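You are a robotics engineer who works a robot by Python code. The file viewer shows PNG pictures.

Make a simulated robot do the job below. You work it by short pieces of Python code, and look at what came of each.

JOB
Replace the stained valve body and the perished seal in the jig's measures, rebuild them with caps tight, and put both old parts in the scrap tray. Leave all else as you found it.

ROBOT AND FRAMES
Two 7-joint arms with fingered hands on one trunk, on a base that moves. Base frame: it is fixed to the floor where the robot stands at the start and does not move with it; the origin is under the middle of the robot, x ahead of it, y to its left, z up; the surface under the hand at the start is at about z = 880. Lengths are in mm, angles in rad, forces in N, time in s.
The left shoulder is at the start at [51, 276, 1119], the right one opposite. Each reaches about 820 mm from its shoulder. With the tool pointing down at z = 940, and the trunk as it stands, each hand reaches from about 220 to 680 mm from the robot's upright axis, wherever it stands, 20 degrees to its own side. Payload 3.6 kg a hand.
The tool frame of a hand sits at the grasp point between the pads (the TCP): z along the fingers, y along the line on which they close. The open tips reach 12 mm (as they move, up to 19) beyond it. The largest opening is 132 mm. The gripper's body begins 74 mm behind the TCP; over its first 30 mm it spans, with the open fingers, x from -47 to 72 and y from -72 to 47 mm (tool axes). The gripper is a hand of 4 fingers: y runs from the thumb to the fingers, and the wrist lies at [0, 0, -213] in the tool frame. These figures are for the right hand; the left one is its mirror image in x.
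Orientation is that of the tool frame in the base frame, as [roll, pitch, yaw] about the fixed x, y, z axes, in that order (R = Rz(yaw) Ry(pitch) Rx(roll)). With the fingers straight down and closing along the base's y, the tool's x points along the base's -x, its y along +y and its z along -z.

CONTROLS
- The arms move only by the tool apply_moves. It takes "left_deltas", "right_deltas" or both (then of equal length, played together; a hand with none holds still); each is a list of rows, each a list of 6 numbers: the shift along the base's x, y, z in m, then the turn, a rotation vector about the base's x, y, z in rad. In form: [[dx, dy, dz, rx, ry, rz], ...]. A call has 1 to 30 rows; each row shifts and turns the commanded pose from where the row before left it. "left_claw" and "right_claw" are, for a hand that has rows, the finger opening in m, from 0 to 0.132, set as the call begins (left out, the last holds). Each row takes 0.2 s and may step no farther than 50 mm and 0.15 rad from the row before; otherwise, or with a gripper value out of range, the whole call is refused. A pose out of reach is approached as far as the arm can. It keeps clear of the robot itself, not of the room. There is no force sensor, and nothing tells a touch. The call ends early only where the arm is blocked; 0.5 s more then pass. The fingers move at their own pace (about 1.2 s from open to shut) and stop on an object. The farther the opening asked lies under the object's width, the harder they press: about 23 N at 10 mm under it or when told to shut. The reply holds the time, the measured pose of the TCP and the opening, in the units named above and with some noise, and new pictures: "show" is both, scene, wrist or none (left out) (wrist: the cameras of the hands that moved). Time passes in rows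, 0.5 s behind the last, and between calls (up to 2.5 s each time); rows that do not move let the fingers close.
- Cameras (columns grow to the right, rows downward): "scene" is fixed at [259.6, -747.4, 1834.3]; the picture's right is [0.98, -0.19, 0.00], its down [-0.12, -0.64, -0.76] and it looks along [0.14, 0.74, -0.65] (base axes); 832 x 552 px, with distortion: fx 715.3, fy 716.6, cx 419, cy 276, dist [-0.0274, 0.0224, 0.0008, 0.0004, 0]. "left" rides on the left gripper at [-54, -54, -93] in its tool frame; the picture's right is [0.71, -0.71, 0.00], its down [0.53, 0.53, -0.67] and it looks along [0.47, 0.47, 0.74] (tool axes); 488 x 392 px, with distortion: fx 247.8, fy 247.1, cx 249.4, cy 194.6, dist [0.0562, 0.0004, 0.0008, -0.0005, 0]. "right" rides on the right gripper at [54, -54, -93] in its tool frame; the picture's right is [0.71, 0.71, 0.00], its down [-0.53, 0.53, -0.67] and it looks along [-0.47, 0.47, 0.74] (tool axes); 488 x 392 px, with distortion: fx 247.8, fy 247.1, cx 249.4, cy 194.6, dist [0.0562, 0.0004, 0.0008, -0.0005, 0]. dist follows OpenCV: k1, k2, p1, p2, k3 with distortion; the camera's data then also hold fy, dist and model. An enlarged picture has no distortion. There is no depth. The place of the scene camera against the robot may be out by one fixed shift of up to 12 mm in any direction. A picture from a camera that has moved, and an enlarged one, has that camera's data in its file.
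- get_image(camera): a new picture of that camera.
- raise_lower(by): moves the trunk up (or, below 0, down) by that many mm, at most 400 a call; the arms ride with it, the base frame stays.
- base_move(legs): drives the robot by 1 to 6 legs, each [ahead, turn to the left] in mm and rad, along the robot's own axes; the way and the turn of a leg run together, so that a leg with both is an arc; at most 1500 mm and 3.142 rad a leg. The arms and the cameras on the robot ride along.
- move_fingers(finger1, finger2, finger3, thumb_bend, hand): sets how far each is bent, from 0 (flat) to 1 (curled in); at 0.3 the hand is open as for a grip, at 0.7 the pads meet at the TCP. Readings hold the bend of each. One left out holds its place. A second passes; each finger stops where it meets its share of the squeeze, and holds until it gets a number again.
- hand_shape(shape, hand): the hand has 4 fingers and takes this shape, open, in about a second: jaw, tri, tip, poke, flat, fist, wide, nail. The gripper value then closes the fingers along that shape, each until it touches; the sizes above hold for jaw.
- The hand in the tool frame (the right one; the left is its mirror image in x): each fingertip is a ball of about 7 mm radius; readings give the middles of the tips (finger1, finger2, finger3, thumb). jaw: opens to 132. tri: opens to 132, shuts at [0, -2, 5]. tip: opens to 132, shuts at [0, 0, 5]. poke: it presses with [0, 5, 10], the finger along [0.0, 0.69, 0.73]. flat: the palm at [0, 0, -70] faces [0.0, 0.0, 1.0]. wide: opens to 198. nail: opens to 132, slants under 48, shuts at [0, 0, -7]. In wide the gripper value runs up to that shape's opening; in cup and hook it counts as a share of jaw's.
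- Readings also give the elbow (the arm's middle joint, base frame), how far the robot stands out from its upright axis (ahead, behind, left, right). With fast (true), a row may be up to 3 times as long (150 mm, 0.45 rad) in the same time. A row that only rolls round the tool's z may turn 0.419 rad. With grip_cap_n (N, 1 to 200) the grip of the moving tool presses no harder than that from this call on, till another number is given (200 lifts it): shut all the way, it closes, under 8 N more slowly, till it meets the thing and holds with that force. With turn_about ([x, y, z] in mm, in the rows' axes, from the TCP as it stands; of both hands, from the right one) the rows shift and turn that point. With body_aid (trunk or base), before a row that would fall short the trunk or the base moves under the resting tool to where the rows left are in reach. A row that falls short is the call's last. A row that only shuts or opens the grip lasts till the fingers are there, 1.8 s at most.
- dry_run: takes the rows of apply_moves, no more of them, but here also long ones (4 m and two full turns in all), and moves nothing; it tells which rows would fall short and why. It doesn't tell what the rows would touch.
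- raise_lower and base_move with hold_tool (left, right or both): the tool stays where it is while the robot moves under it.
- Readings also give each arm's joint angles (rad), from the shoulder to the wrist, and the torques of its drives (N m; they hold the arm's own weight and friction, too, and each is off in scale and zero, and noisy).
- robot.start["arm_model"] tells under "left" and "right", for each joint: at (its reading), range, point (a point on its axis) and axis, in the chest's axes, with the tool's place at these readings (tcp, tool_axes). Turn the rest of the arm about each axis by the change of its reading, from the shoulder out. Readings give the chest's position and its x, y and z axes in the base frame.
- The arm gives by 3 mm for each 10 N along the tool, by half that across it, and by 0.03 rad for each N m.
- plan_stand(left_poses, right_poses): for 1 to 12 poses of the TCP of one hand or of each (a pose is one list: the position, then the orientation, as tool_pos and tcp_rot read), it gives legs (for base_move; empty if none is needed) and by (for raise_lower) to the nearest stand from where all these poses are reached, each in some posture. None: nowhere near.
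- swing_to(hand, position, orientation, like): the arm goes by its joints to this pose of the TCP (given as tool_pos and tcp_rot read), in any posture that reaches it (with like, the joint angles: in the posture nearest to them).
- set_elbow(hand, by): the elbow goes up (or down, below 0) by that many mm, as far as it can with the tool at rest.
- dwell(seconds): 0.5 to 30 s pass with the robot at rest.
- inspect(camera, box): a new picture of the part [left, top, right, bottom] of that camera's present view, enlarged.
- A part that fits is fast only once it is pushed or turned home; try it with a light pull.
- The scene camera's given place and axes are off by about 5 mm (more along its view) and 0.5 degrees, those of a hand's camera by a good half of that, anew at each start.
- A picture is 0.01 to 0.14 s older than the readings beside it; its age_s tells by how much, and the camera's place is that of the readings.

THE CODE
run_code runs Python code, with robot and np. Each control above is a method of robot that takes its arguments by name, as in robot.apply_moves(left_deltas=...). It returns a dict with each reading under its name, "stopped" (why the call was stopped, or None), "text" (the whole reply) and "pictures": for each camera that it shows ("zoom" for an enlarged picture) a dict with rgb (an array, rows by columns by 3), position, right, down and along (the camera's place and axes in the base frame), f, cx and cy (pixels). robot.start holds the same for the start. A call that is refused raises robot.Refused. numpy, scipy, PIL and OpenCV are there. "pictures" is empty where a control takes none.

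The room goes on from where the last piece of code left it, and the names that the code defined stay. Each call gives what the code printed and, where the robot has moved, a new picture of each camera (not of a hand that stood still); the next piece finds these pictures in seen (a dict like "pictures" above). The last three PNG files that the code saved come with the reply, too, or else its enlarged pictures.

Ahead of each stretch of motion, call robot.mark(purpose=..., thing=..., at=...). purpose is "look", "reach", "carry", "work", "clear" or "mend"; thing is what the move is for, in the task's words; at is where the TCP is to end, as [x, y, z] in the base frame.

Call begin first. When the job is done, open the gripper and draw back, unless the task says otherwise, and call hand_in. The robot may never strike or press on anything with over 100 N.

Request:
begin()

```text
The code runs in /workdir/runs/start0.
time: 0.0
left_tool_pos: [457.3, 156.9, 1073.7]
left_tcp_rot: [3.141, -0.003, 3.141]
left_opening: 131.9
left_shape: jaw
left_bend: [0.3, 0.3, 0.3, 0.3]
left_fingertips: [[-73.6, -0.8, 4.7], [0.6, 72.8, 5.1], [72.9, -0.9, 5.0], [-0.3, -72.5, 4.8]]
left_joint angles: [1.688, 0.855, -1.011, 1.627, -1.332, 1.885, -0.377]
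left_joint torques: [13.16, 3.54, 5.39, -1.57, -0.17, -0.04, 0.03]
left_elbow: [331.3, 400.0, 1193.4]
right_tool_pos: [434.0, -210.1, 1104.3]
right_tcp_rot: [-3.141, -0.003, 3.141]
right_opening: 132.2
right_shape: jaw
right_bend: [0.3, 0.3, 0.3, 0.3]
right_fingertips: [[72.4, 0.4, 4.8], [0.0, 72.0, 5.3], [-72.5, 0.0, 4.4], [-1.2, -72.9, 5.9]]
right_joint angles: [1.691, 1.018, -0.955, 1.71, -1.244, 1.946, 2.728]
right_joint torques: [12.67, 3.09, 4.72, -1.19, -0.04, 0.03, 0.0]
right_elbow: [301.9, -440.2, 1206.4]
trunk travel left (down, up): [-375.0, 301.0]
robot x, y, heading: [-5.0, -1.0, 0.001]
stands out: [538.0, 254.0, 468.0, 512.0]
chest position: [12.2, 0.1, 1096.8]
chest axes: [[0.9987, 0.0, -0.0503], [0.0, 1.0, 0.0], [0.0503, 0.0, 0.9987]]
at 0 s; pictures: scene, right, left
```

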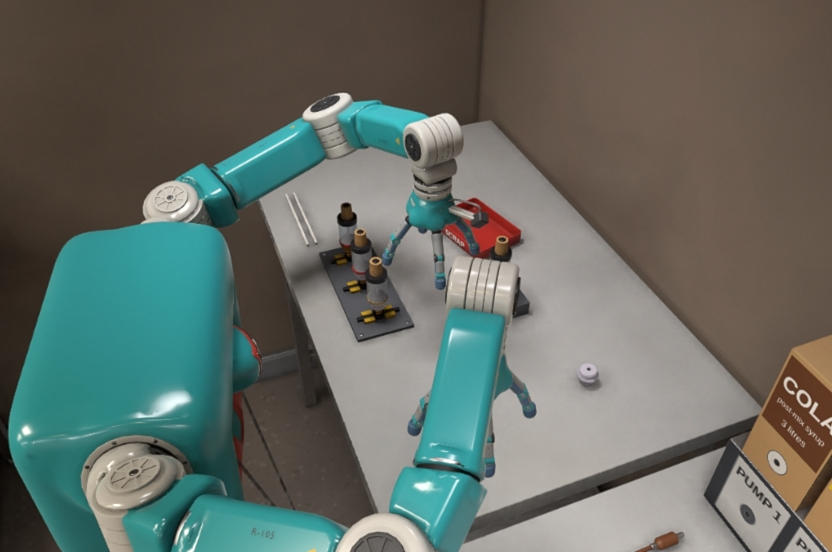

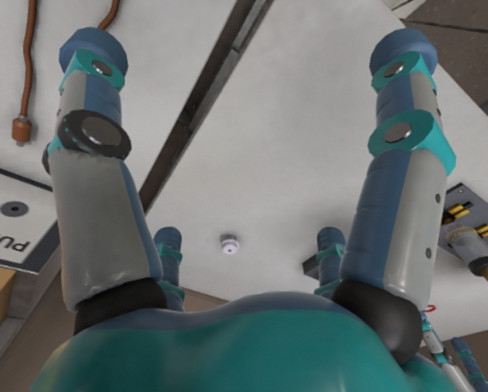

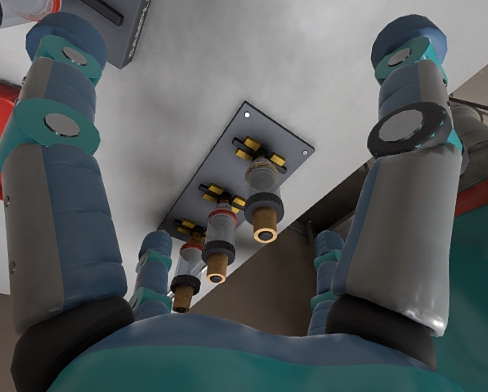

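```python
from PIL import Image
import cv2, json
print(robot.start.keys())
print(robot.start['arm_model'])
for k,v in robot.start['pictures'].items():
    print(k,{a:b for a,b in v.items() if a!='rgb'})
def zoom(cam,box,name=None):
    r=robot.inspect(camera=cam,box=box)
    p=r['pictures']['zoom']
    if name: Image.fromarray(p['rgb']).save(name)
    return p
z1=zoom('scene',[300,190,440,350],'z1.png')
z2=zoom('scene',[430,180,560,330],'z2.png')
z3=zoom('left',[150,90,330,320],'z3.png')
print(z1['rgb'].shape,{a:b for a,b in z1.items() if a!='rgb'})
```

```text
dict_keys(['stopped', 'text', 'time', 'left_tool_pos', 'left_tcp_rot', 'left_opening', 'left_shape', 'left_bend', 'left_fingertips', 'left_joint angles', 'left_joint torques', 'left_elbow', 'right_tool_pos', 'right_tcp_rot', 'right_opening', 'right_shape', 'right_bend', 'right_fingertips', 'right_joint angles', 'right_joint torques', 'right_elbow', 'trunk travel left (down, up)', 'robot x, y, heading', 'stands out', 'chest position', 'chest axes', 'pictures', 'arm_model'])
{'left': {'at': [1.68686, 0.85521, -1.01124, 1.62717, -1.33099, 1.88496, -0.37629], 'range': [[-1.15192, 2.96706], [-0.40143, 2.56563], [-2.56563, 2.56563], [0.03491, 2.51327], [-2.86234, 2.86234], [-2.00713, 2.00713], [-3.00197, 3.00197]], 'point': [[18.8, 214.6, 1.5], [38.8, 276.0, 22.9], [117.7, 320.4, 46.4], [313.2, 399.0, 111.1], [369.1, 329.9, 149.0], [434.5, 156.7, 212.8], [437.2, 156.7, 157.9]], 'axis': [[0.0003, -0.9553, -0.2955], [-0.1168, -0.2935, 0.9488], [-0.8438, -0.4746, -0.2507], [0.377, -0.1917, -0.9061], [-0.3338, 0.8845, -0.326], [0.9288, 0.3677, 0.0465], [-0.05, -0.0001, 0.9988]], 'slides': [False, False, False, False, False, False, False], 'tcp': [445.1, 156.7, 0.2], 'tool_axes': [[-0.9988, -0.0002, -0.05], [-0.0002, 1.0, 0.0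], [0.05, 0.0001, -0.9988]]}, 'right': {'at': [1.6907, 1.01788, -0.95435, 1.71077, -1.24512, 1.94622, 2.72847], 'range': [[-1.15192, 2.96706], [-0.40143, 2.56563], [-2.56563, 2.56563], [0.03491, 2.51327], [-2.86234, 2.86234], [-2.00713, 2.00713], [-3.00197, 3.00197]], 'point': [[18.8, -214.6, 1.5], [38.8, -276.0, 23.0], [108.7, -332.3, 49.3], [285.5, -441.1, 123.2], [341.6, -376.8, 168.6], [411.0, -209.9, 244.0], [413.8, -209.9, 189.1]], 'axis': [[-0.0003, -0.9553, 0.2955], [0.1206, -0.2934, -0.9484], [0.7475, -0.6018, 0.2813], [-0.4761, -0.19, 0.8587], [0.3545, 0.8521, 0.3851], [-0.9148, 0.4013, -0.0458], [0.0501, 0.0002, -0.9987]], 'slides': [False, False, False, False, False, False, False], 'tcp': [421.7, -209.9, 31.4], 'tool_axes': [[-0.9987, -0.0002, -0.0501], [-0.0002, 1.0, 0.0002], [0.0501, 0.0002, -0.9987]]}}
scene {'position': array([ 259.6, -747.4, 1834.3]), 'right': array([ 0.9822, -0.1879,  0.    ]), 'down': array([-0.1227, -0.6412, -0.7575]), 'along': array([ 0.1424,  0.744 , -0.6528]), 'f': 715.3, 'cx': 419.0, 'cy': 276.0, 'fy': 716.6, 'dist': array([-0.0274,  0.0224,  0.0008,  0.0004,  0.    ]), 'model': 'radial', 'age_s': 0.028}
right {'position': array([ 380.7, -263.9, 1198.7]), 'right': array([-7.079e-01,  7.063e-01,  7.000e-04]), 'down': array([0.525 , 0.5258, 0.6693]), 'along': array([ 0.4723,  0.4741, -0.743 ]), 'f': 247.8, 'cx': 249.4, 'cy': 194.6, 'fy': 247.1, 'dist': array([ 0.0562,  0.0004,  0.0008, -0.0005,  0.    ]), 'model': 'radial', 'age_s': 0.047}
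left {'position': array([ 512. ,  102. , 1166.8]), 'right': array([-7.072e-01, -7.071e-01,  5.000e-04]), 'down': array([-0.5249,  0.5254,  0.6697]), 'along': array([-0.4737,  0.4734, -0.7427]), 'f': 247.8, 'cx': 249.4, 'cy': 194.6, 'fy': 247.1, 'dist': array([ 0.0562,  0.0004,  0.0008, -0.0005,  0.    ]), 'model': 'radial', 'age_s': 0.048}
(550, 832, 3) {'position': array([ 259.6, -747.4, 1834.3]), 'right': array([ 0.9822, -0.1879,  0.    ]), 'down': array([-0.1227, -0.6412, -0.7575]), 'along': array([ 0.1424,  0.744 , -0.6528]), 'f': 2462.5, 'cx': 584.9, 'cy': 295.9, 'age_s': 0.028}
at 0 s; pictures: z1.png, z2.png, z3.png
```

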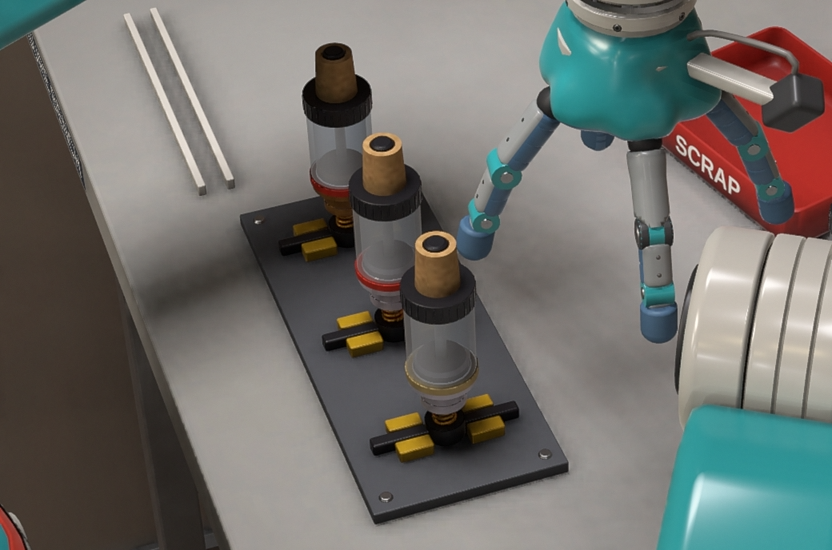

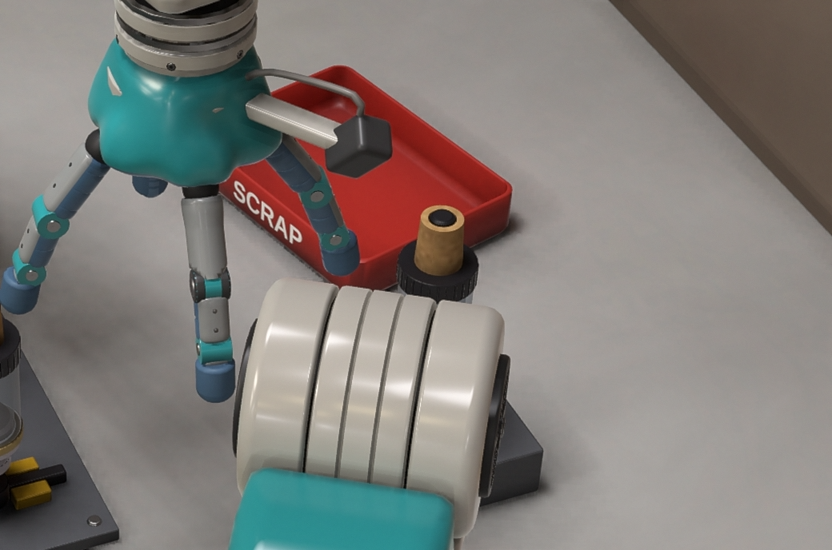

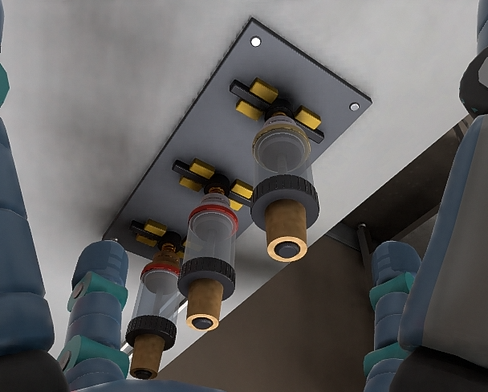

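```python
z1=zoom('scene',[325,195,385,275],'z1.png')
z2=zoom('scene',[345,245,410,330],'z2.png')
z3=zoom('left',[0,0,150,110],'z3.png')
```

```text
at 0 s; pictures: z1.png, z2.png, z3.png
```

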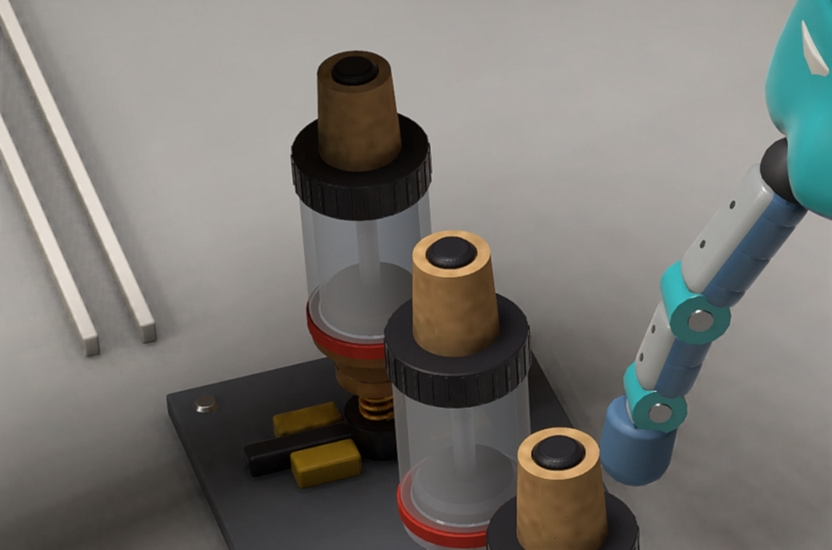

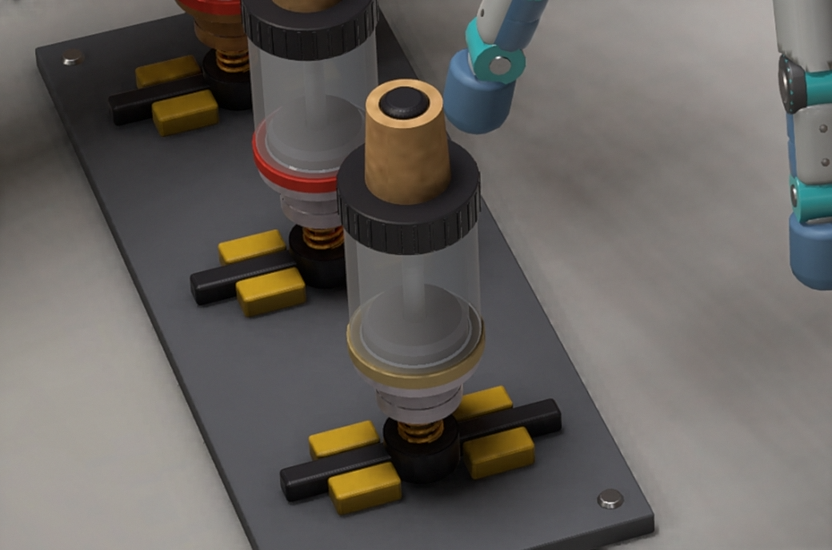

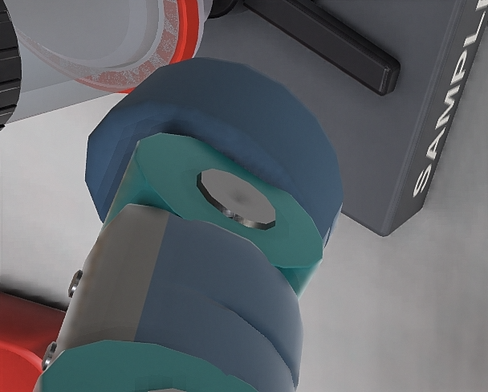

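```python
z1=zoom('left',[220,120,310,250],'z1.png')
z2=zoom('left',[160,170,260,320],'z2.png')
z3=zoom('scene',[560,350,620,400],'z3.png')
```

```text
at 0 s; pictures: z1.png, z2.png, z3.png
```

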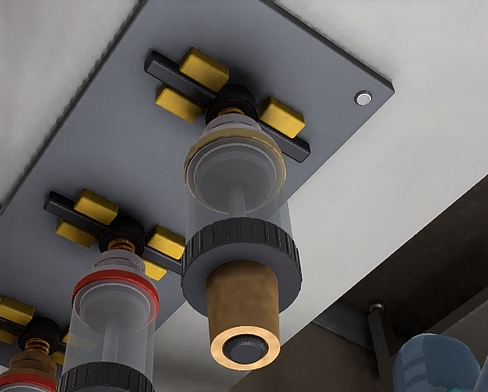

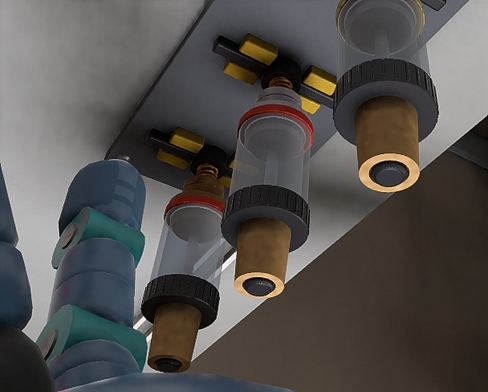

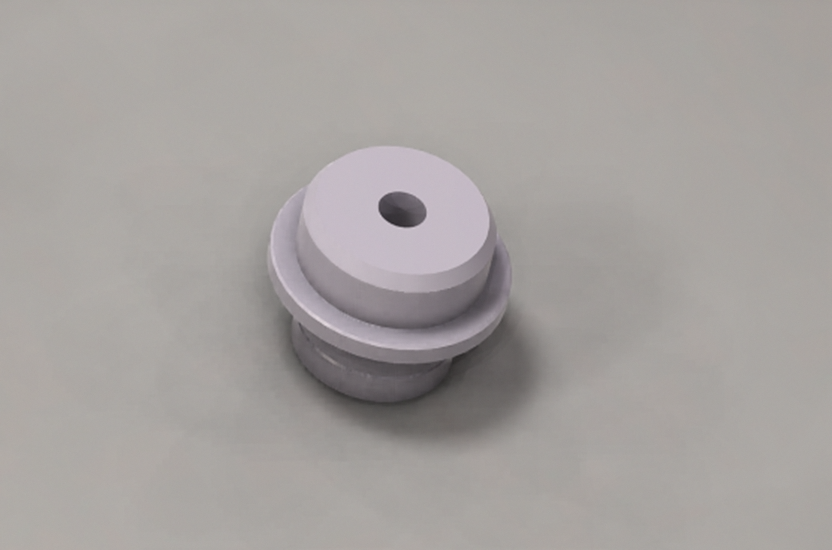

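```python
z1=zoom('right',[400,170,488,300],'z1.png')
z2=zoom('right',[200,200,360,320],'z2.png')
z3=zoom('scene',[560,330,832,552],'z3.png')
```

```text
at 0 s; pictures: z1.png, z2.png, z3.png
```

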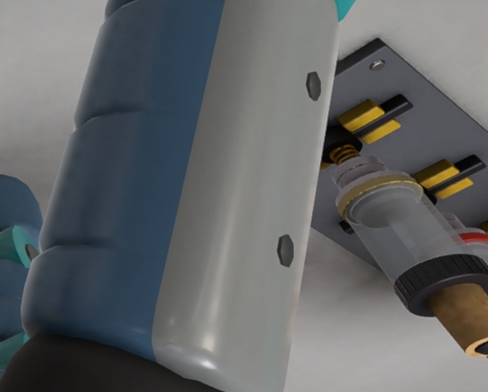

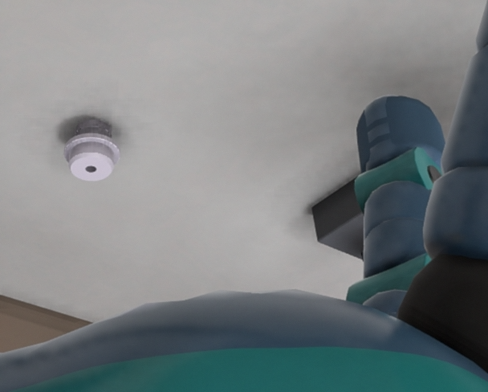

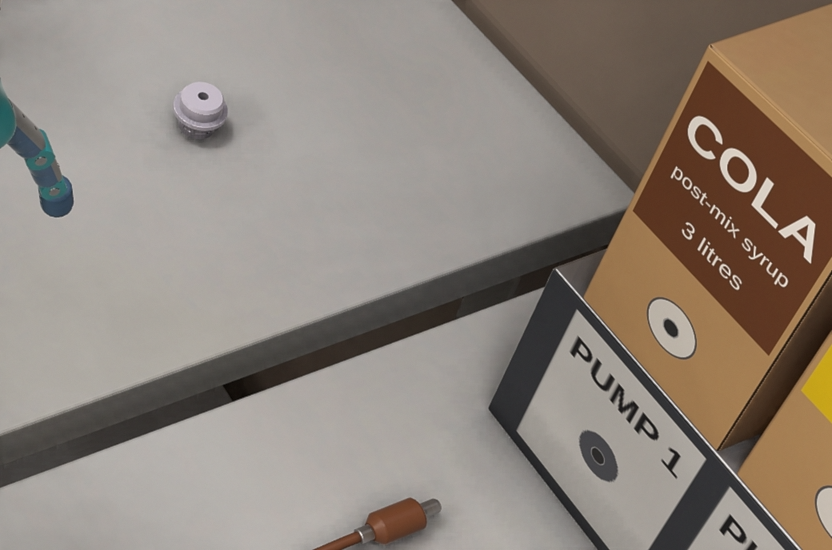

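```python
z1=zoom('right',[400,280,488,392],'z1.png')
z2=zoom('scene',[240,100,560,300],'z2.png')
z3=zoom('left',[0,0,488,392],'z3.png')
```

```text
at 0 s; pictures: z1.png, z2.png, z3.png
```

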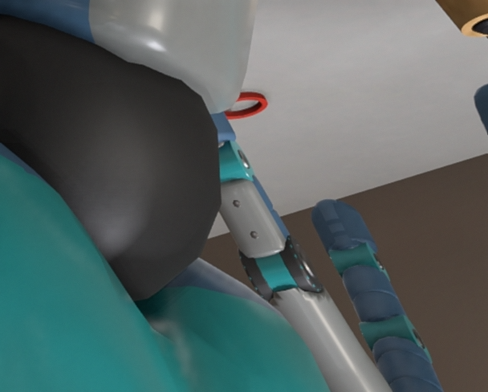

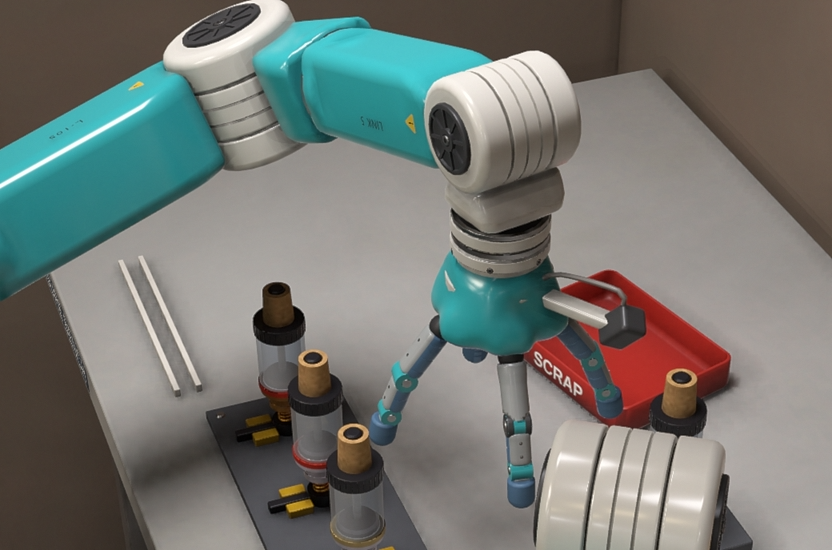

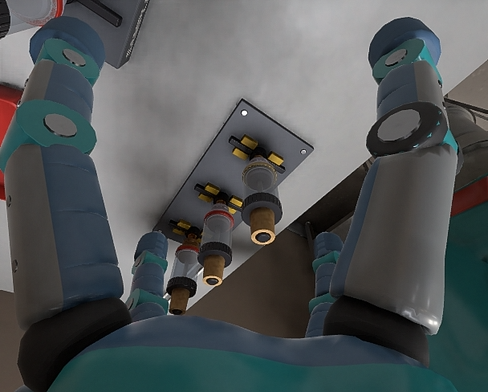

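```python
from scipy.spatial.transform import Rotation as Rot
np.set_printoptions(precision=1,suppress=True,linewidth=160)
def ray(p,uv):
    u,v=uv
    fx=p['f']; fy=p.get('fy',fx)
    if 'dist' in p and p['dist'] is not None:
        K=np.array([[fx,0,p['cx']],[0,fy,p['cy']],[0,0,1.]])
        n=cv2.undistortPoints(np.array([[[u,v]]],float),K,np.array(p['dist'],float))[0,0]
    else:
        n=np.array([(u-p['cx'])/fx,(v-p['cy'])/fy])
    d=n[0]*np.array(p['right'])+n[1]*np.array(p['down'])+np.array(p['along'])
    return np.array(p['position'],float),d/np.linalg.norm(d)
def onz(p,uv,z):
    o,d=ray(p,uv); return o+d*(z-o[2])/d[2]
def tri(*obs):
    A=np.zeros((3,3));b=np.zeros(3);rs=[]
    for p,uv in obs:
        o,d=ray(p,uv);M=np.eye(3)-np.outer(d,d);A+=M;b+=M@o;rs.append((o,M))
    x=np.linalg.solve(A,b)
    return x,[round(float(np.linalg.norm(M@(x-o))),1) for o,M in rs]
def proj(p,X):
    X=np.atleast_2d(np.array(X,float))-np.array(p['position'])
    c=np.stack([X@np.array(p['right']),X@np.array(p['down']),X@np.array(p['along'])],1)
    fx=p['f']; fy=p.get('fy',fx)
    K=np.array([[fx,0,p['cx']],[0,fy,p['cy']],[0,0,1.]])
    d=np.array(p['dist'],float) if p.get('dist') is not None else np.zeros(5)
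    return cv2.projectPoints(c,np.zeros(3),np.zeros(3),K,d)[0][:,0]
S0=zoom('scene',[300,190,440,350]); L0=zoom('left',[150,90,330,320])
for n,a,b in [('near top',(436,243),(288,250)),('mid top',(382,144),(203,322)),('far top',(334,51),(145,373)),
              ('screw near-right',(545,454),(255,42)),('screw near-left',(386,497),(354,107))]:
    print(n,tri((S0,a),(L0,b)))
R1=zoom('right',[400,280,488,392])
print('seal',onz(R1,(244,106),882))
R2=zoom('right',[200,200,360,320]); S2=zoom('scene',[560,350,620,400])
print('body top',tri((R2,(91,169)),(S2,(402,208))))
sc=robot.start['pictures']['scene']
for n,uv in [('rodA',(307,245)),('rodA2',(287,194)),('rodB',(316,243)),('rodB2',(294,192)),('table c',(492,121)),('table c2',(760,408)),('edge',(262,205)),('edge',(370,490))]:
    print(n,onz(sc,uv,880))
```

```text
near top (array([ 369.3,  224.7, 1023.7]), [4.8, 4.8])
mid top (array([ 351.7,  319. , 1020.6]), [3.9, 3.9])
far top (array([ 335.2,  411.1, 1021. ]), [3.6, 3.6])
screw near-right (array([422.3, 194.8, 893.1]), [5.2, 5.2])
screw near-left (array([332.5, 179.4, 891.4]), [5.2, 5.2])
seal [531.  590.7 882. ]
body top (array([704.1,   8.7, 904.9]), [4.9, 4.9])
rodA [250.  485.9 880. ]
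rodA2 [217.3 689.6 880. ]
rodB [269.6 489.2 880. ]
rodB2 [234.  694.9 880. ]
table c [785.7 939.5 880. ]
table c2 [ 970. -103.  880.]
edge [158.1 655.4 880. ]
edge [ 301.1 -134.2  880. ]
at 0 s; pictures: 019_zoom.png, 020_zoom.png, 021_zoom.png
```

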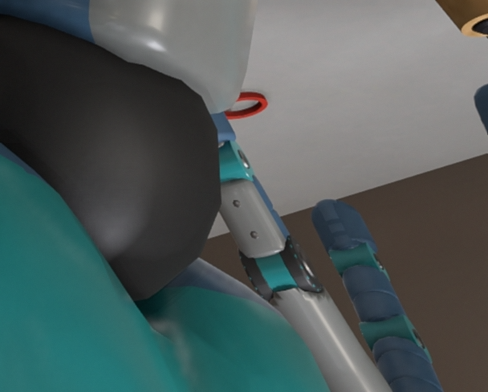

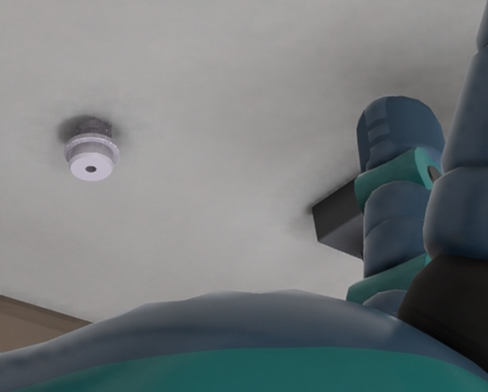

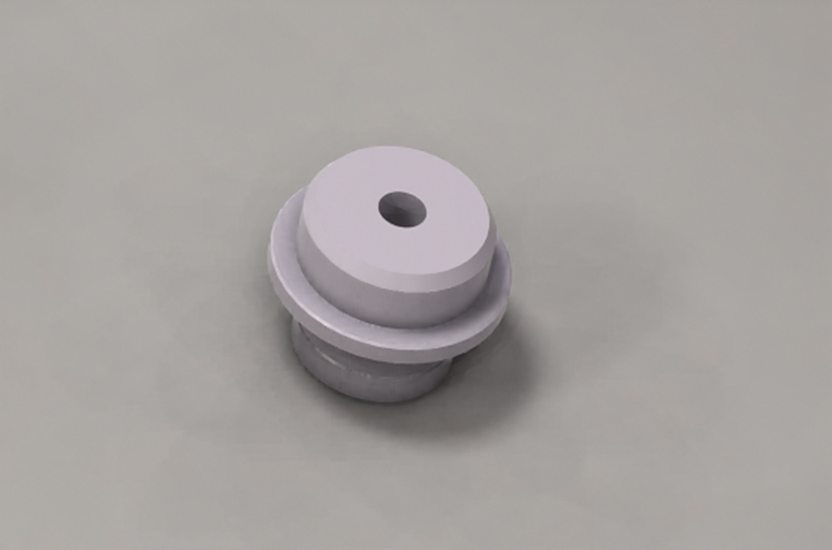

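```python
def big(p,name,s=2,box=None):
    im=Image.fromarray(p['rgb'])
    if box: im=im.crop(box)
    im.resize((int(im.width*s),int(im.height*s)),Image.LANCZOS).save(name)
La=zoom('left',[225,135,305,200]); big(La,'z1.png',2)
Lb=zoom('left',[225,185,305,250]); big(Lb,'z2.png',2)
Rb=zoom('right',[425,195,488,270]); big(Rb,'z3.png',2)
```

```text
at 0 s; pictures: z1.png, z2.png, z3.png
```

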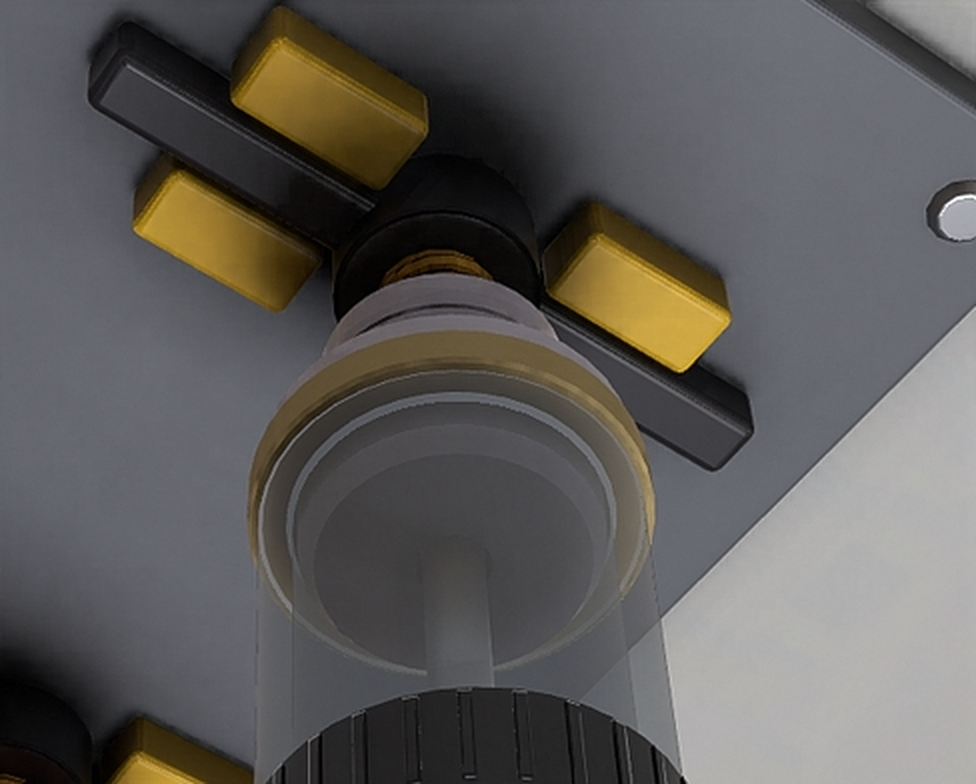

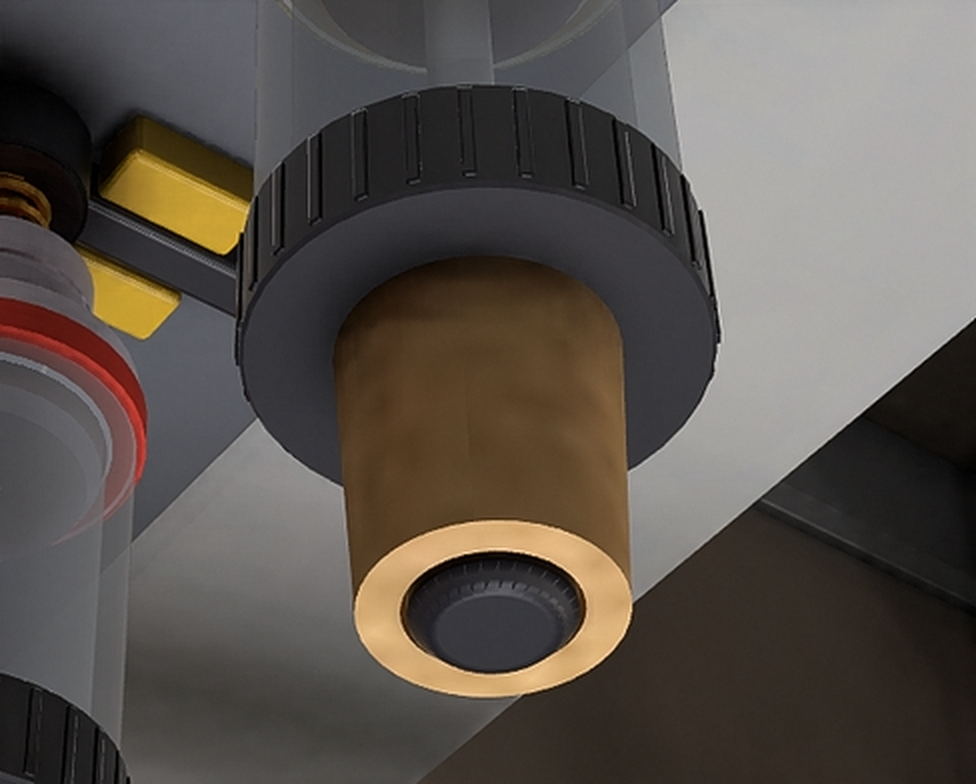

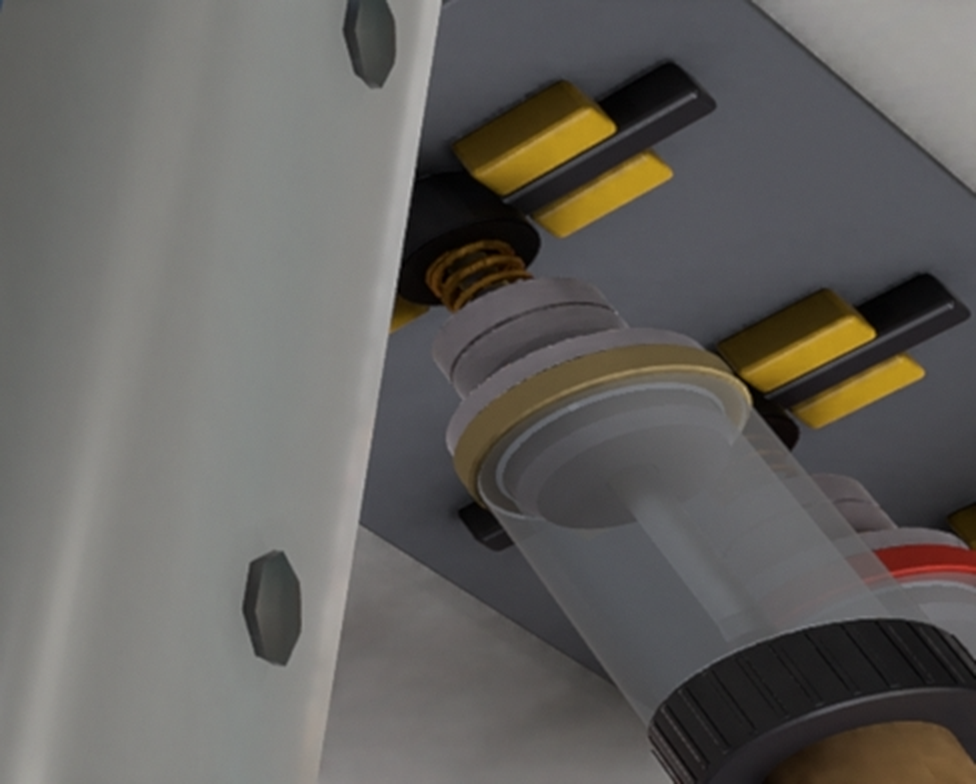

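```python
from scipy.optimize import least_squares
from PIL import ImageDraw
Rc=zoom('right',[400,170,488,300])
print('screw',tri((L0,(354,107)),(Rc,(377,65))))
def circ(c,r,n=72):
    t=np.linspace(0,2*np.pi,n,endpoint=False)
    return np.array(c)+r*np.stack([np.cos(t),np.sin(t),0*t],1)
def fitcirc(obs,x0,fix={}):
    # obs: list of (pic,[uv..]); params x,y,z,r
    idx=[i for i in range(4) if i not in fix]
    def full(q):
        v=np.array(x0,float)
        for i,k in fix.items(): v[i]=k
        v[idx]=q; return v
    def res(q):
        v=full(q);o=[]
        for p,uvs in obs:
            for uv in uvs:
                P=onz(p,uv,v[2]); o.append(np.hypot(*(P[:2]-v[:2]))-v[3])
        return o
    s=least_squares(res,np.array(x0,float)[idx]); return full(s.x),round(float(np.std(s.fun)),2)
h=lambda L,s=2:[((a+.5)/s-.5,(b+.5)/s-.5) for a,b in L]
# hub top
hubL=h([(440,209),(380,225),(345,255),(500,222),(530,255)])
hubR=h([(540,243),(530,222),(500,217),(450,232),(410,262),(400,285),(425,305)])
print('hub',fitcirc([(La,hubL),(Rb,hubR)],[370,225,903,12]))
sealL=h([(450,362),(350,385),(280,445),(255,510),(560,390),(630,450),(655,520)])
sealR=h([(660,367),(580,380),(510,420),(475,470),(720,375),(750,400)])
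print('seal top',fitcirc([(La,sealL),(Rb,sealR)],[370,225,940,20]))
capL=h([(480,186),(380,205),(290,260),(243,350),(280,445),(580,205),(680,270),(718,345),(690,420)])
capR=h([(890,684),(820,695),(750,728),(700,778),(960,698)])
print('cap top',fitcirc([(Lb,capL),(Rb,capR)],[370,225,990,20]))
```

```text
screw (array([331.6, 178. , 882. ]), [0.1, 0.1])
hub (array([369.8, 222.2, 893.1,  11.3]), 0.78)
seal top (array([369.8, 222.7, 931.4,  19.6]), 0.49)
cap top (array([368.5, 224.2, 988. ,  20. ]), 1.71)
at 0 s; pictures: 025_zoom.png
```

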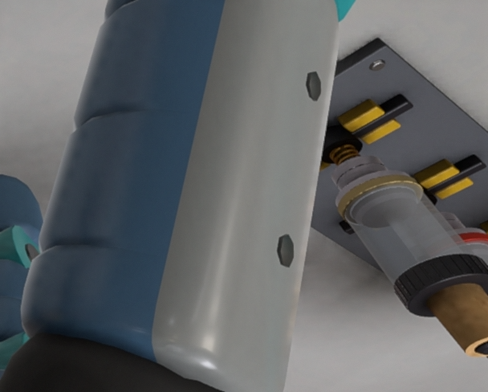

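```python
print('tray corners', [onz(sc,uv,905) for uv in [(474,198),(520,230),(478,255),(443,222)]])
print('sample top', onz(sc,(502,241),1040), onz(sc,(529,304),900))
pi=np.pi
def P(x,y,z,yaw=pi): return [x,y,z,pi,0,yaw]
tests={'jig':[P(370,222,985),P(336,409,985),P(336,409,1080),P(370,222,1080)],
 'seal':[P(531,591,885)],'body':[P(704,9,900)],'tray':[P(620,400,950)]}
for k,v in tests.items():
    r=robot.plan_stand(left_poses=v); print(k,r['text'] if 'text' in r else r)
allp=sum(tests.values(),[])
print('all',robot.plan_stand(left_poses=allp))
print('both',robot.plan_stand(left_poses=tests['jig']+tests['seal']+tests['tray'],right_poses=tests['body']))
print('right body',robot.plan_stand(right_poses=tests['body']+[P(336,409,1050)]))
print('right body only',robot.plan_stand(right_poses=tests['body']))
```

```text
tray corners [array([636.6, 555.2, 905. ]), array([704.2, 419.6, 905. ]), array([594.2, 353.9, 905. ]), array([547.6, 478.8, 905. ])]
sample top [ 598.1  224.6 1040. ] [654.9 197.4 900. ]
jig legs: []
by: 0.0
seal legs: [[0.0, 0.785], [106.1, 0.0], [0.0, -0.785]]
by: 0.0
body legs: [[0.0, -0.785], [106.1, 0.0], [0.0, 0.262]]
by: 0.0
tray legs: [[0.0, 0.464], [167.7, 0.0], [0.0, -0.464]]
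by: 0.0
all {'stopped': None, 'text': 'legs: [[0.0, -0.524]]\nby: -100.0', 'legs': [[0.0, -0.524]], 'by': -100.0, 'pictures': {}}
both {'stopped': None, 'text': 'legs: [[0.0, 0.464], [167.7, 0.0], [0.0, -0.202]]\nby: 0.0', 'legs': [[0.0, 0.464], [167.7, 0.0], [0.0, -0.202]], 'by': 0.0, 'pictures': {}}
right body {'stopped': None, 'text': 'legs: [[0.0, 0.983], [270.4, 0.0], [0.0, -0.721]]\nby: 0.0', 'legs': [[0.0, 0.983], [270.4, 0.0], [0.0, -0.721]], 'by': 0.0, 'pictures': {}}
right body only {'stopped': None, 'text': 'legs: [[0.0, 0.464], [167.7, 0.0], [0.0, -0.202]]\nby: 0.0', 'legs': [[0.0, 0.464], [167.7, 0.0], [0.0, -0.202]], 'by': 0.0, 'pictures': {}}
at 0 s; pictures: scene
```

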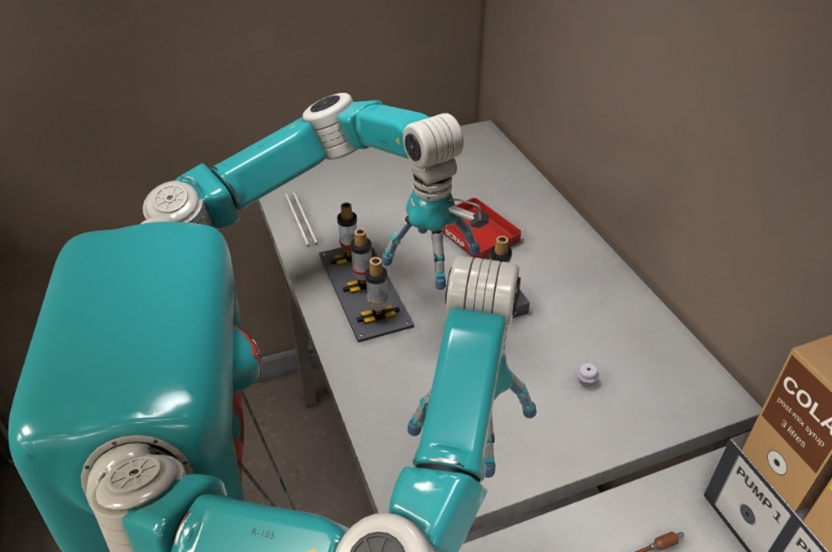

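```python
AM=robot.start['arm_model']['left']
q0=np.array(AM['at']);rng=np.array(AM['range']);PT=np.array(AM['point']);AX=np.array(AM['axis']);AX/=np.linalg.norm(AX,axis=1)[:,None]
TA=np.array(AM['tool_axes']).T
def fk_chest(q):
    R=np.eye(3);t=np.zeros(3);pts=[]
    for i in range(7):
        pts.append(R@PT[i]+t)
        Ri=Rot.from_rotvec(AX[i]*(q[i]-q0[i])).as_matrix()
        t=R@(PT[i]-Ri@PT[i])+t; R=R@Ri
    return R@np.array(AM['tcp'])+t,R@TA,np.array(pts)
def fk(q,cp,cR):
    p,R,pts=fk_chest(q); return cp+cR@p,cR@R,cp+pts@cR.T
cp0=np.array(robot.start['chest position']);cR0=np.array(robot.start['chest axes']).T
print(fk(q0,cp0,cR0))
def Rd(yaw): return Rot.from_euler('xyz',[pi,0,yaw]).as_matrix()
def ik(p,R,cp,cR,qi,w=0.02):
    def f(q):
        a,b,_=fk(q,cp,cR)
        m=np.minimum(q-rng[:,0],rng[:,1]-q)
        return np.r_[(a-p)/1.0,Rot.from_matrix(b@R.T).as_rotvec()*200,w*(q-qi),3*np.maximum(0,0.35-m)[:6]]
    s=least_squares(f,np.clip(qi,rng[:,0]+1e-3,rng[:,1]-1e-3),bounds=(rng[:,0],rng[:,1]))
    return s.x,np.linalg.norm(s.fun[:6])
pts={'nearlo':(370,222,935),'nearhi':(370,222,1060),'farlo':(336,409,935),'farhi':(336,409,1060),'seal':(531,591,885),'body':(704,9,905),'bodyhi':(704,9,1000),'tray':(620,450,950)}
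np.set_printoptions(precision=2)
for hd,dz in [(0,0),(-0.35,0),(-0.45,0),(-0.55,0),(-0.5,60)]:
    Rz=Rot.from_rotvec([0,0,hd]).as_matrix();cp=Rz@cp0+[0,0,dz];cR=Rz@cR0
    print('heading',hd,dz,'shoulder',cp+cR@PT[1])
    for k,p in pts.items():
        q,e=ik(np.array(p),Rd(pi),cp,cR,q0); print('  ',k,q,round(e,1),fk(q,cp,cR)[2][3].round())
```

```text
(array([ 456.7,  156.8, 1074.6]), array([[-1., -0., -0.],
       [-0.,  1.,  0.],
       [ 0.,  0., -1.]]), array([[  31.1,  214.7, 1097.4],
       [  52.1,  276.1, 1117.7],
       [ 132.1,  320.5, 1137.2],
       [ 330.6,  399.1, 1192. ],
       [ 388.3,  330. , 1227. ],
       [ 456.8,  156.8, 1287.5],
       [ 456.8,  156.8, 1232.5]]))
heading 0 0 shoulder [  52.1   276.1  1117.72]
   nearlo [ 1.31  1.13 -1.02  2.2  -1.48  1.66 -0.23] 0.0 [ 278.  495. 1120.]
   nearhi [ 1.81  1.25 -1.23  2.07 -1.12  1.66 -0.32] 0.0 [ 255.  485. 1235.]
   farlo [ 0.49  1.6  -0.27  2.2  -1.44  1.66 -0.8 ] 0.0 [ 110.  587. 1119.]
   farhi [ 2.2   1.82 -1.82  2.1  -1.13  1.66 -0.91] 0.0 [  94.  564. 1236.]
   seal [ 1.22  1.23 -1.15  0.82 -1.51  1.52 -1.72] 0.0 [ 251.  520. 1110.]
   body [ 1.72  0.03 -1.52  0.19 -1.33  1.28 -1.08] 70.1 [ 342.  157. 1115.]
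   bodyhi [ 1.86  0.08 -1.51  0.19 -1.28  1.4  -1.09] 73.9 [ 339.  158. 1161.]
   tray [ 1.52  0.85 -1.22  0.5  -1.57  1.66 -1.6 ] 0.0 [ 334.  411. 1139.]
heading -0.35 0 shoulder [ 143.62  241.5  1117.72]
   nearlo [ 0.52  1.41 -0.17  2.51 -1.41  1.83 -0.05] 0.4 [ 327.  497. 1070.]
   nearhi [ 1.47  1.78 -0.84  2.38 -0.97  1.71 -0.17] 0.0 [ 297.  496. 1216.]
   farlo [ 1.37  2.51 -1.57  2.46 -1.33  1.26 -1.03] 0.0 [  85.  528. 1230.]
   farhi [ 1.6   2.5  -1.24  2.3  -1.05  1.75 -1.01] 0.0 [  84.  536. 1207.]
   seal [ 1.08  1.9  -1.57  1.25 -1.07  1.2  -1.73] 0.0 [ 265.  522. 1189.]
   body [ 1.63  0.37 -1.54  0.2  -1.3   1.54 -1.08] 2.7 [ 433.  122. 1118.]
   bodyhi [ 1.78  0.41 -1.55  0.2  -1.28  1.67 -1.08] 7.8 [ 429.  123. 1168.]
   tray [ 1.18  1.65 -1.19  1.24 -1.35  1.53 -1.34] 0.0 [ 333.  487. 1167.]
heading -0.45 0 shoulder [ 167.01  225.95 1117.72]
   nearlo [-1.14  1.89  1.24  2.51 -1.35  1.35 -0.17] 0.8 [ 297.  496. 1204.]
   nearhi [ 0.74  2.23 -0.24  2.41 -0.8   1.47 -0.4 ] 0.0 [ 237.  479. 1282.]
   farlo [ 1.25  2.57 -1.57  2.44 -1.31  1.25 -1.04] 23.7 [ 121.  507. 1247.]
   farhi [ 1.92  2.57 -1.39  2.3  -1.1   2.01 -0.92] 14.4 [ 129.  535. 1154.]
   seal [ 1.24  2.05 -1.85  1.3  -1.01  1.14 -1.8 ] 0.0 [ 275.  507. 1204.]
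   body [ 1.48  0.72 -1.22  0.75 -1.59  1.59 -0.79] 0.0 [ 479.  191. 1114.]
   bodyhi [ 1.72  0.74 -1.48  0.65 -1.33  1.66 -0.85] 0.0 [ 470.  176. 1181.]
   tray [ 1.21  1.84 -1.36  1.34 -1.24  1.44 -1.37] 0.0 [ 334.  481. 1192.]
heading -0.55 0 shoulder [ 188.73  208.15 1117.72]
   nearlo [ 0.16  2.57 -0.42  2.51 -0.83  0.79 -0.69] 29.8 [ 278.  371. 1354.]
   nearhi [ 1.35  2.27 -0.78  2.51 -0.83  1.6  -0.33] 0.0 [ 256.  486. 1244.]
   farlo [ 1.06  2.57 -1.57  2.4  -1.27  1.2  -1.05] 56.0 [ 178.  478. 1273.]
   farhi [ 1.73  2.57 -1.32  2.26 -1.08  2.01 -0.9 ] 56.2 [ 172.  514. 1184.]
   seal [ 1.52  2.21 -2.12  1.3  -1.09  1.17 -1.82] 0.0 [ 275.  499. 1197.]
   body [ 1.39  0.95 -1.18  1.02 -1.58  1.59 -0.67] 0.0 [ 503.  217. 1114.]
   bodyhi [ 1.66  0.99 -1.41  0.95 -1.37  1.66 -0.71] 0.0 [ 495.  207. 1182.]
   tray [ 1.31  2.02 -1.57  1.41 -1.18  1.38 -1.41] 0.0 [ 335.  470. 1208.]
heading -0.5 60 shoulder [ 178.09  217.32 1177.72]
   nearlo [-1.15  1.9   0.96  2.51 -1.54  1.19 -0.14] 10.8 [ 324.  481. 1258.]
   nearhi [ 0.48  2.57 -0.39  2.51 -0.75  1.04 -0.66] 9.1 [ 212.  413. 1409.]
   farlo [ 0.66  2.57 -1.57  2.48 -1.34  0.62 -1.12] 10.5 [ 186.  453. 1376.]
   farhi [ 1.8   2.57 -1.57  2.36 -1.24  1.88 -0.91] 46.4 [ 152.  526. 1226.]
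   seal [ 1.07  2.   -1.97  1.28 -0.81  0.92 -1.91] 0.0 [ 310.  491. 1256.]
   body [ 1.35  0.8  -1.22  0.87 -1.61  1.48 -0.73] 0.0 [ 490.  202. 1144.]
   bodyhi [ 1.49  0.85 -1.19  0.89 -1.57  1.65 -0.73] 0.0 [ 491.  204. 1191.]
   tray [ 1.12  1.89 -1.51  1.39 -1.17  1.22 -1.39] 0.0 [ 345.  473. 1250.]
at 0 s; pictures: none, as the robot has not moved
```

```python
last=robot.start
def pose(r,h='left'):
    return np.array(r[h+'_tool_pos'],float),Rot.from_euler('xyz',r[h+'_tcp_rot']).as_matrix()
for hnd,tgt in [('left',(704,9,905)),('right',(704,9,905)),('left',(531,591,885)),('left',(610,440,940)),('left',(336,409,1080))]:
    p,R=pose(last,hnd)
    d=(np.array(tgt)-p)/1000
    r=robot.dry_run(**{hnd+'_deltas':[list(d)+[0,0,0]]}); print(hnd,tgt,r['text'],'\n')
```

```text
left (704, 9, 905) left hand would fall short: row 1 (row 1: the arm is stretched; short by 123.0 mm and 0.0 rad; no clear posture reaches the last pose from here; it does with the base 200.0 mm ahead and 0.0 to the left; with body_aid the robot looks for a place from which the rows are in reach)
left fingertips at the last pose, as now bent (base frame): [[776.0, 9.0, 901.0], [703.0, 82.0, 901.0], [630.0, 9.0, 901.0], [703.0, -64.0, 901.0]] 

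right (704, 9, 905) right hand would fall short: row 1 (row 1: the arm is stretched; short by 138.0 mm and 0.0 rad; no clear posture reaches the last pose from here; it does with the base 200.0 mm ahead and 0.0 to the left; with body_aid the robot looks for a place from which the rows are in reach)
right fingertips at the last pose, as now bent (base frame): [[632.0, 9.0, 903.0], [704.0, 81.0, 903.0], [776.0, 9.0, 903.0], [704.0, -64.0, 903.0]] 

left (531, 591, 885) every row is in reach
left fingertips at the last pose, as now bent (base frame): [[603.0, 591.0, 881.0], [530.0, 664.0, 881.0], [457.0, 591.0, 881.0], [530.0, 518.0, 881.0]] 

left (610, 440, 940) every row is in reach
left fingertips at the last pose, as now bent (base frame): [[682.0, 440.0, 936.0], [609.0, 513.0, 936.0], [536.0, 440.0, 936.0], [609.0, 367.0, 936.0]] 

left (336, 409, 1080) every row is in reach
left fingertips at the last pose, as now bent (base frame): [[408.0, 409.0, 1076.0], [335.0, 482.0, 1076.0], [262.0, 409.0, 1076.0], [335.0, 336.0, 1076.0]]
at 0 s; pictures: scene
```

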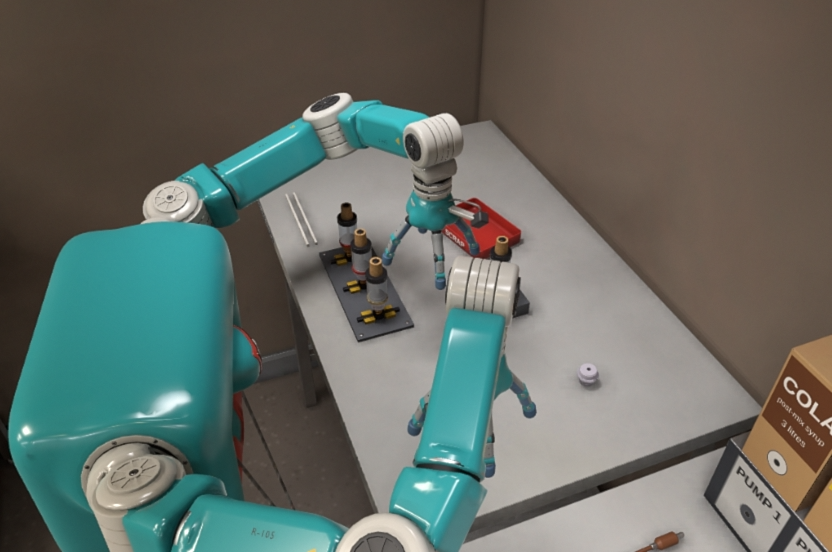

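```python
np.set_printoptions(precision=2)
for i in range(3):
    r=robot.get_image(camera='left'); p=r['pictures']['left']; print(list(r.keys()),p['position'],p['along']*100)
print(r['text'])
Lf=zoom('left',[160,205,225,320]); big(Lf,'z1.png',2)
Sf=zoom('scene',[325,195,385,275])
```

```text
['stopped', 'text', 'taken', 'pictures'] [ 512.   102.  1166.8] [-47.37  47.34 -74.27]
['stopped', 'text', 'taken', 'pictures'] [ 512.   102.  1166.8] [-47.37  47.34 -74.27]
['stopped', 'text', 'taken', 'pictures'] [ 512.   102.  1166.8] [-47.37  47.34 -74.27]
taken
at 0 s; pictures: z1.png
```

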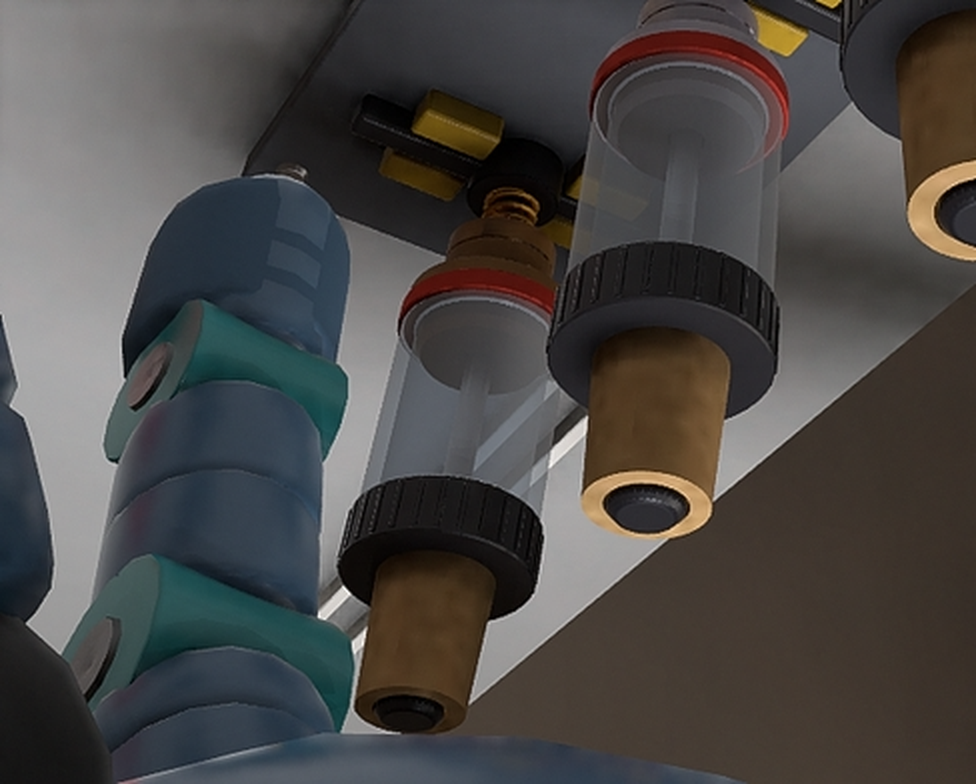

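```python
print(onz(Lf,h([(514,197)])[0],893.1), onz(Lb,h([(494,608)])[0],1015),onz(Lb,h([(494,608)])[0],1018),onz(Lb,h([(494,608)])[0],1020))
for z in (1015,1018,1021): print(z,onz(Lf,h([(411,710)])[0],z),onz(Lf,h([(647,505)])[0],z))
log=[]
def upd(r):
    global last
    last=r; log.append({k:v for k,v in r.items() if k!='pictures'}); return r
def yawof(R): return np.arctan2(R[1,0],R[0,0])
def show(r=None):
    r=r or last
    p,R=pose(r)
    print('t',r['time'],'stop',r['stopped'],'pos',p,'rot',r['left_tcp_rot'],'open',r['left_opening'])
    print('  tips',r['left_fingertips'],'bend',r['left_bend'])
    print('  q',r['left_joint angles'],'tau',r['left_joint torques'],'elbow',r['left_elbow'],'chest',r['chest position'])
def tipsW(r=None):
    p,R=pose(r or last); return p+np.array(r['left_fingertips'] if r else last['left_fingertips'])@R.T
def path_rows(p0,R0,wps,dyaw=0.,Rend=None,step=40.,nmin=1,blend=25.):
    """smooth rows through way points; dyaw: turn about base z; ends exactly upright at Rend"""
    Pp=[np.array(p0,float)]+[np.array(w,float) for w in wps]
    dense=[Pp[0]]
    for i in range(1,len(Pp)-1):
        a,b,c=Pp[i-1],Pp[i],Pp[i+1]
        la,lc=np.linalg.norm(a-b),np.linalg.norm(c-b)
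        ra=min(blend,la/2);rc=min(blend,lc/2)
        s=b+(a-b)/max(la,1e-9)*ra;e=b+(c-b)/max(lc,1e-9)*rc
        for t in np.linspace(0,1,9): dense.append((1-t)**2*s+2*t*(1-t)*b+t*t*e)
    dense.append(Pp[-1]);dense=np.array(dense)
    s=np.r_[0,np.cumsum(np.linalg.norm(np.diff(dense,axis=0),axis=1))]
    n=max(nmin,int(np.ceil(s[-1]/step*1.15)),int(np.ceil(abs(dyaw)/0.145*1.15)),1)
    while True:
        w=np.ones(n)
        if n>=4: w[0]=w[-1]=0.5
        u=np.r_[0,np.cumsum(w)]/w.sum()
        if abs(dyaw)*np.diff(u).max()<=0.145 and s[-1]*np.diff(u).max()<=min(49,step*1.2): break
        n+=1
    X=np.stack([np.interp(u*s[-1],s,dense[:,k]) for k in range(3)],1)
    Rz=lambda a:Rot.from_rotvec([0,0,a])
    corr=np.zeros(3) if Rend is None else (Rot.from_matrix(Rend)*(Rz(dyaw)*Rot.from_matrix(R0)).inv()).as_rotvec()
    O=[Rot.from_rotvec(corr*t)*Rz(dyaw*t) for t in u]
    return [list((X[i+1]-X[i])/1000)+list((O[i+1]*O[i].inv()).as_rotvec()) for i in range(n)]
YAW=pi   # unwrapped commanded yaw of the left hand
def go(wps,yaw=None,claw=None,step=40.,show_='both',dry=False,nmin=1,blend=25.,**kw):
    global YAW
    p,R=pose(last)
    y=YAW if yaw is None else yaw
    rows=path_rows(p,R,wps,y-YAW,Rd(y),step,nmin,blend)
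    if dry: print(len(rows),robot.dry_run(left_deltas=rows)['text']); return
    a=dict(left_deltas=rows,**kw)
    if show_: a['show']=show_
    if claw is not None: a['left_claw']=claw/1000
    r=upd(robot.apply_moves(**a)); YAW=y; show(); return r
def rel(rows,claw=None,show_=None,quiet=False,**kw):
    global YAW
    rr=[[a[0]/1000,a[1]/1000,a[2]/1000,0,0,(a[3] if len(a)>3 else 0)] for a in rows]
    a=dict(left_deltas=rr,**kw)
    if show_: a['show']=show_
    if claw is not None: a['left_claw']=claw/1000
    r=upd(robot.apply_moves(**a)); YAW+=sum(x[5] for x in rr)
    if not quiet: show()
    return r
go([(400,290,1085),(336,409,1065)],yaw=pi-1.6,dry=True)
```

```text
[337.86 404.78 893.1 ] [ 366.61  225.37 1015.  ] [ 369.48  222.93 1018.  ] [ 371.4   221.31 1020.  ]
1015 [ 331.17  416.58 1015.  ] [ 349.03  320.71 1015.  ]
1018 [ 334.74  410.36 1018.  ] [ 352.25  316.39 1018.  ]
1021 [ 338.32  404.14 1021.  ] [ 355.47  312.07 1021.  ]
13 every row is in reach
left fingertips at the last pose, as now bent (base frame): [[333.0, 336.0, 1062.0], [408.0, 407.0, 1061.0], [337.0, 482.0, 1061.0], [262.0, 411.0, 1062.0]]
at 0 s; pictures: scene
```

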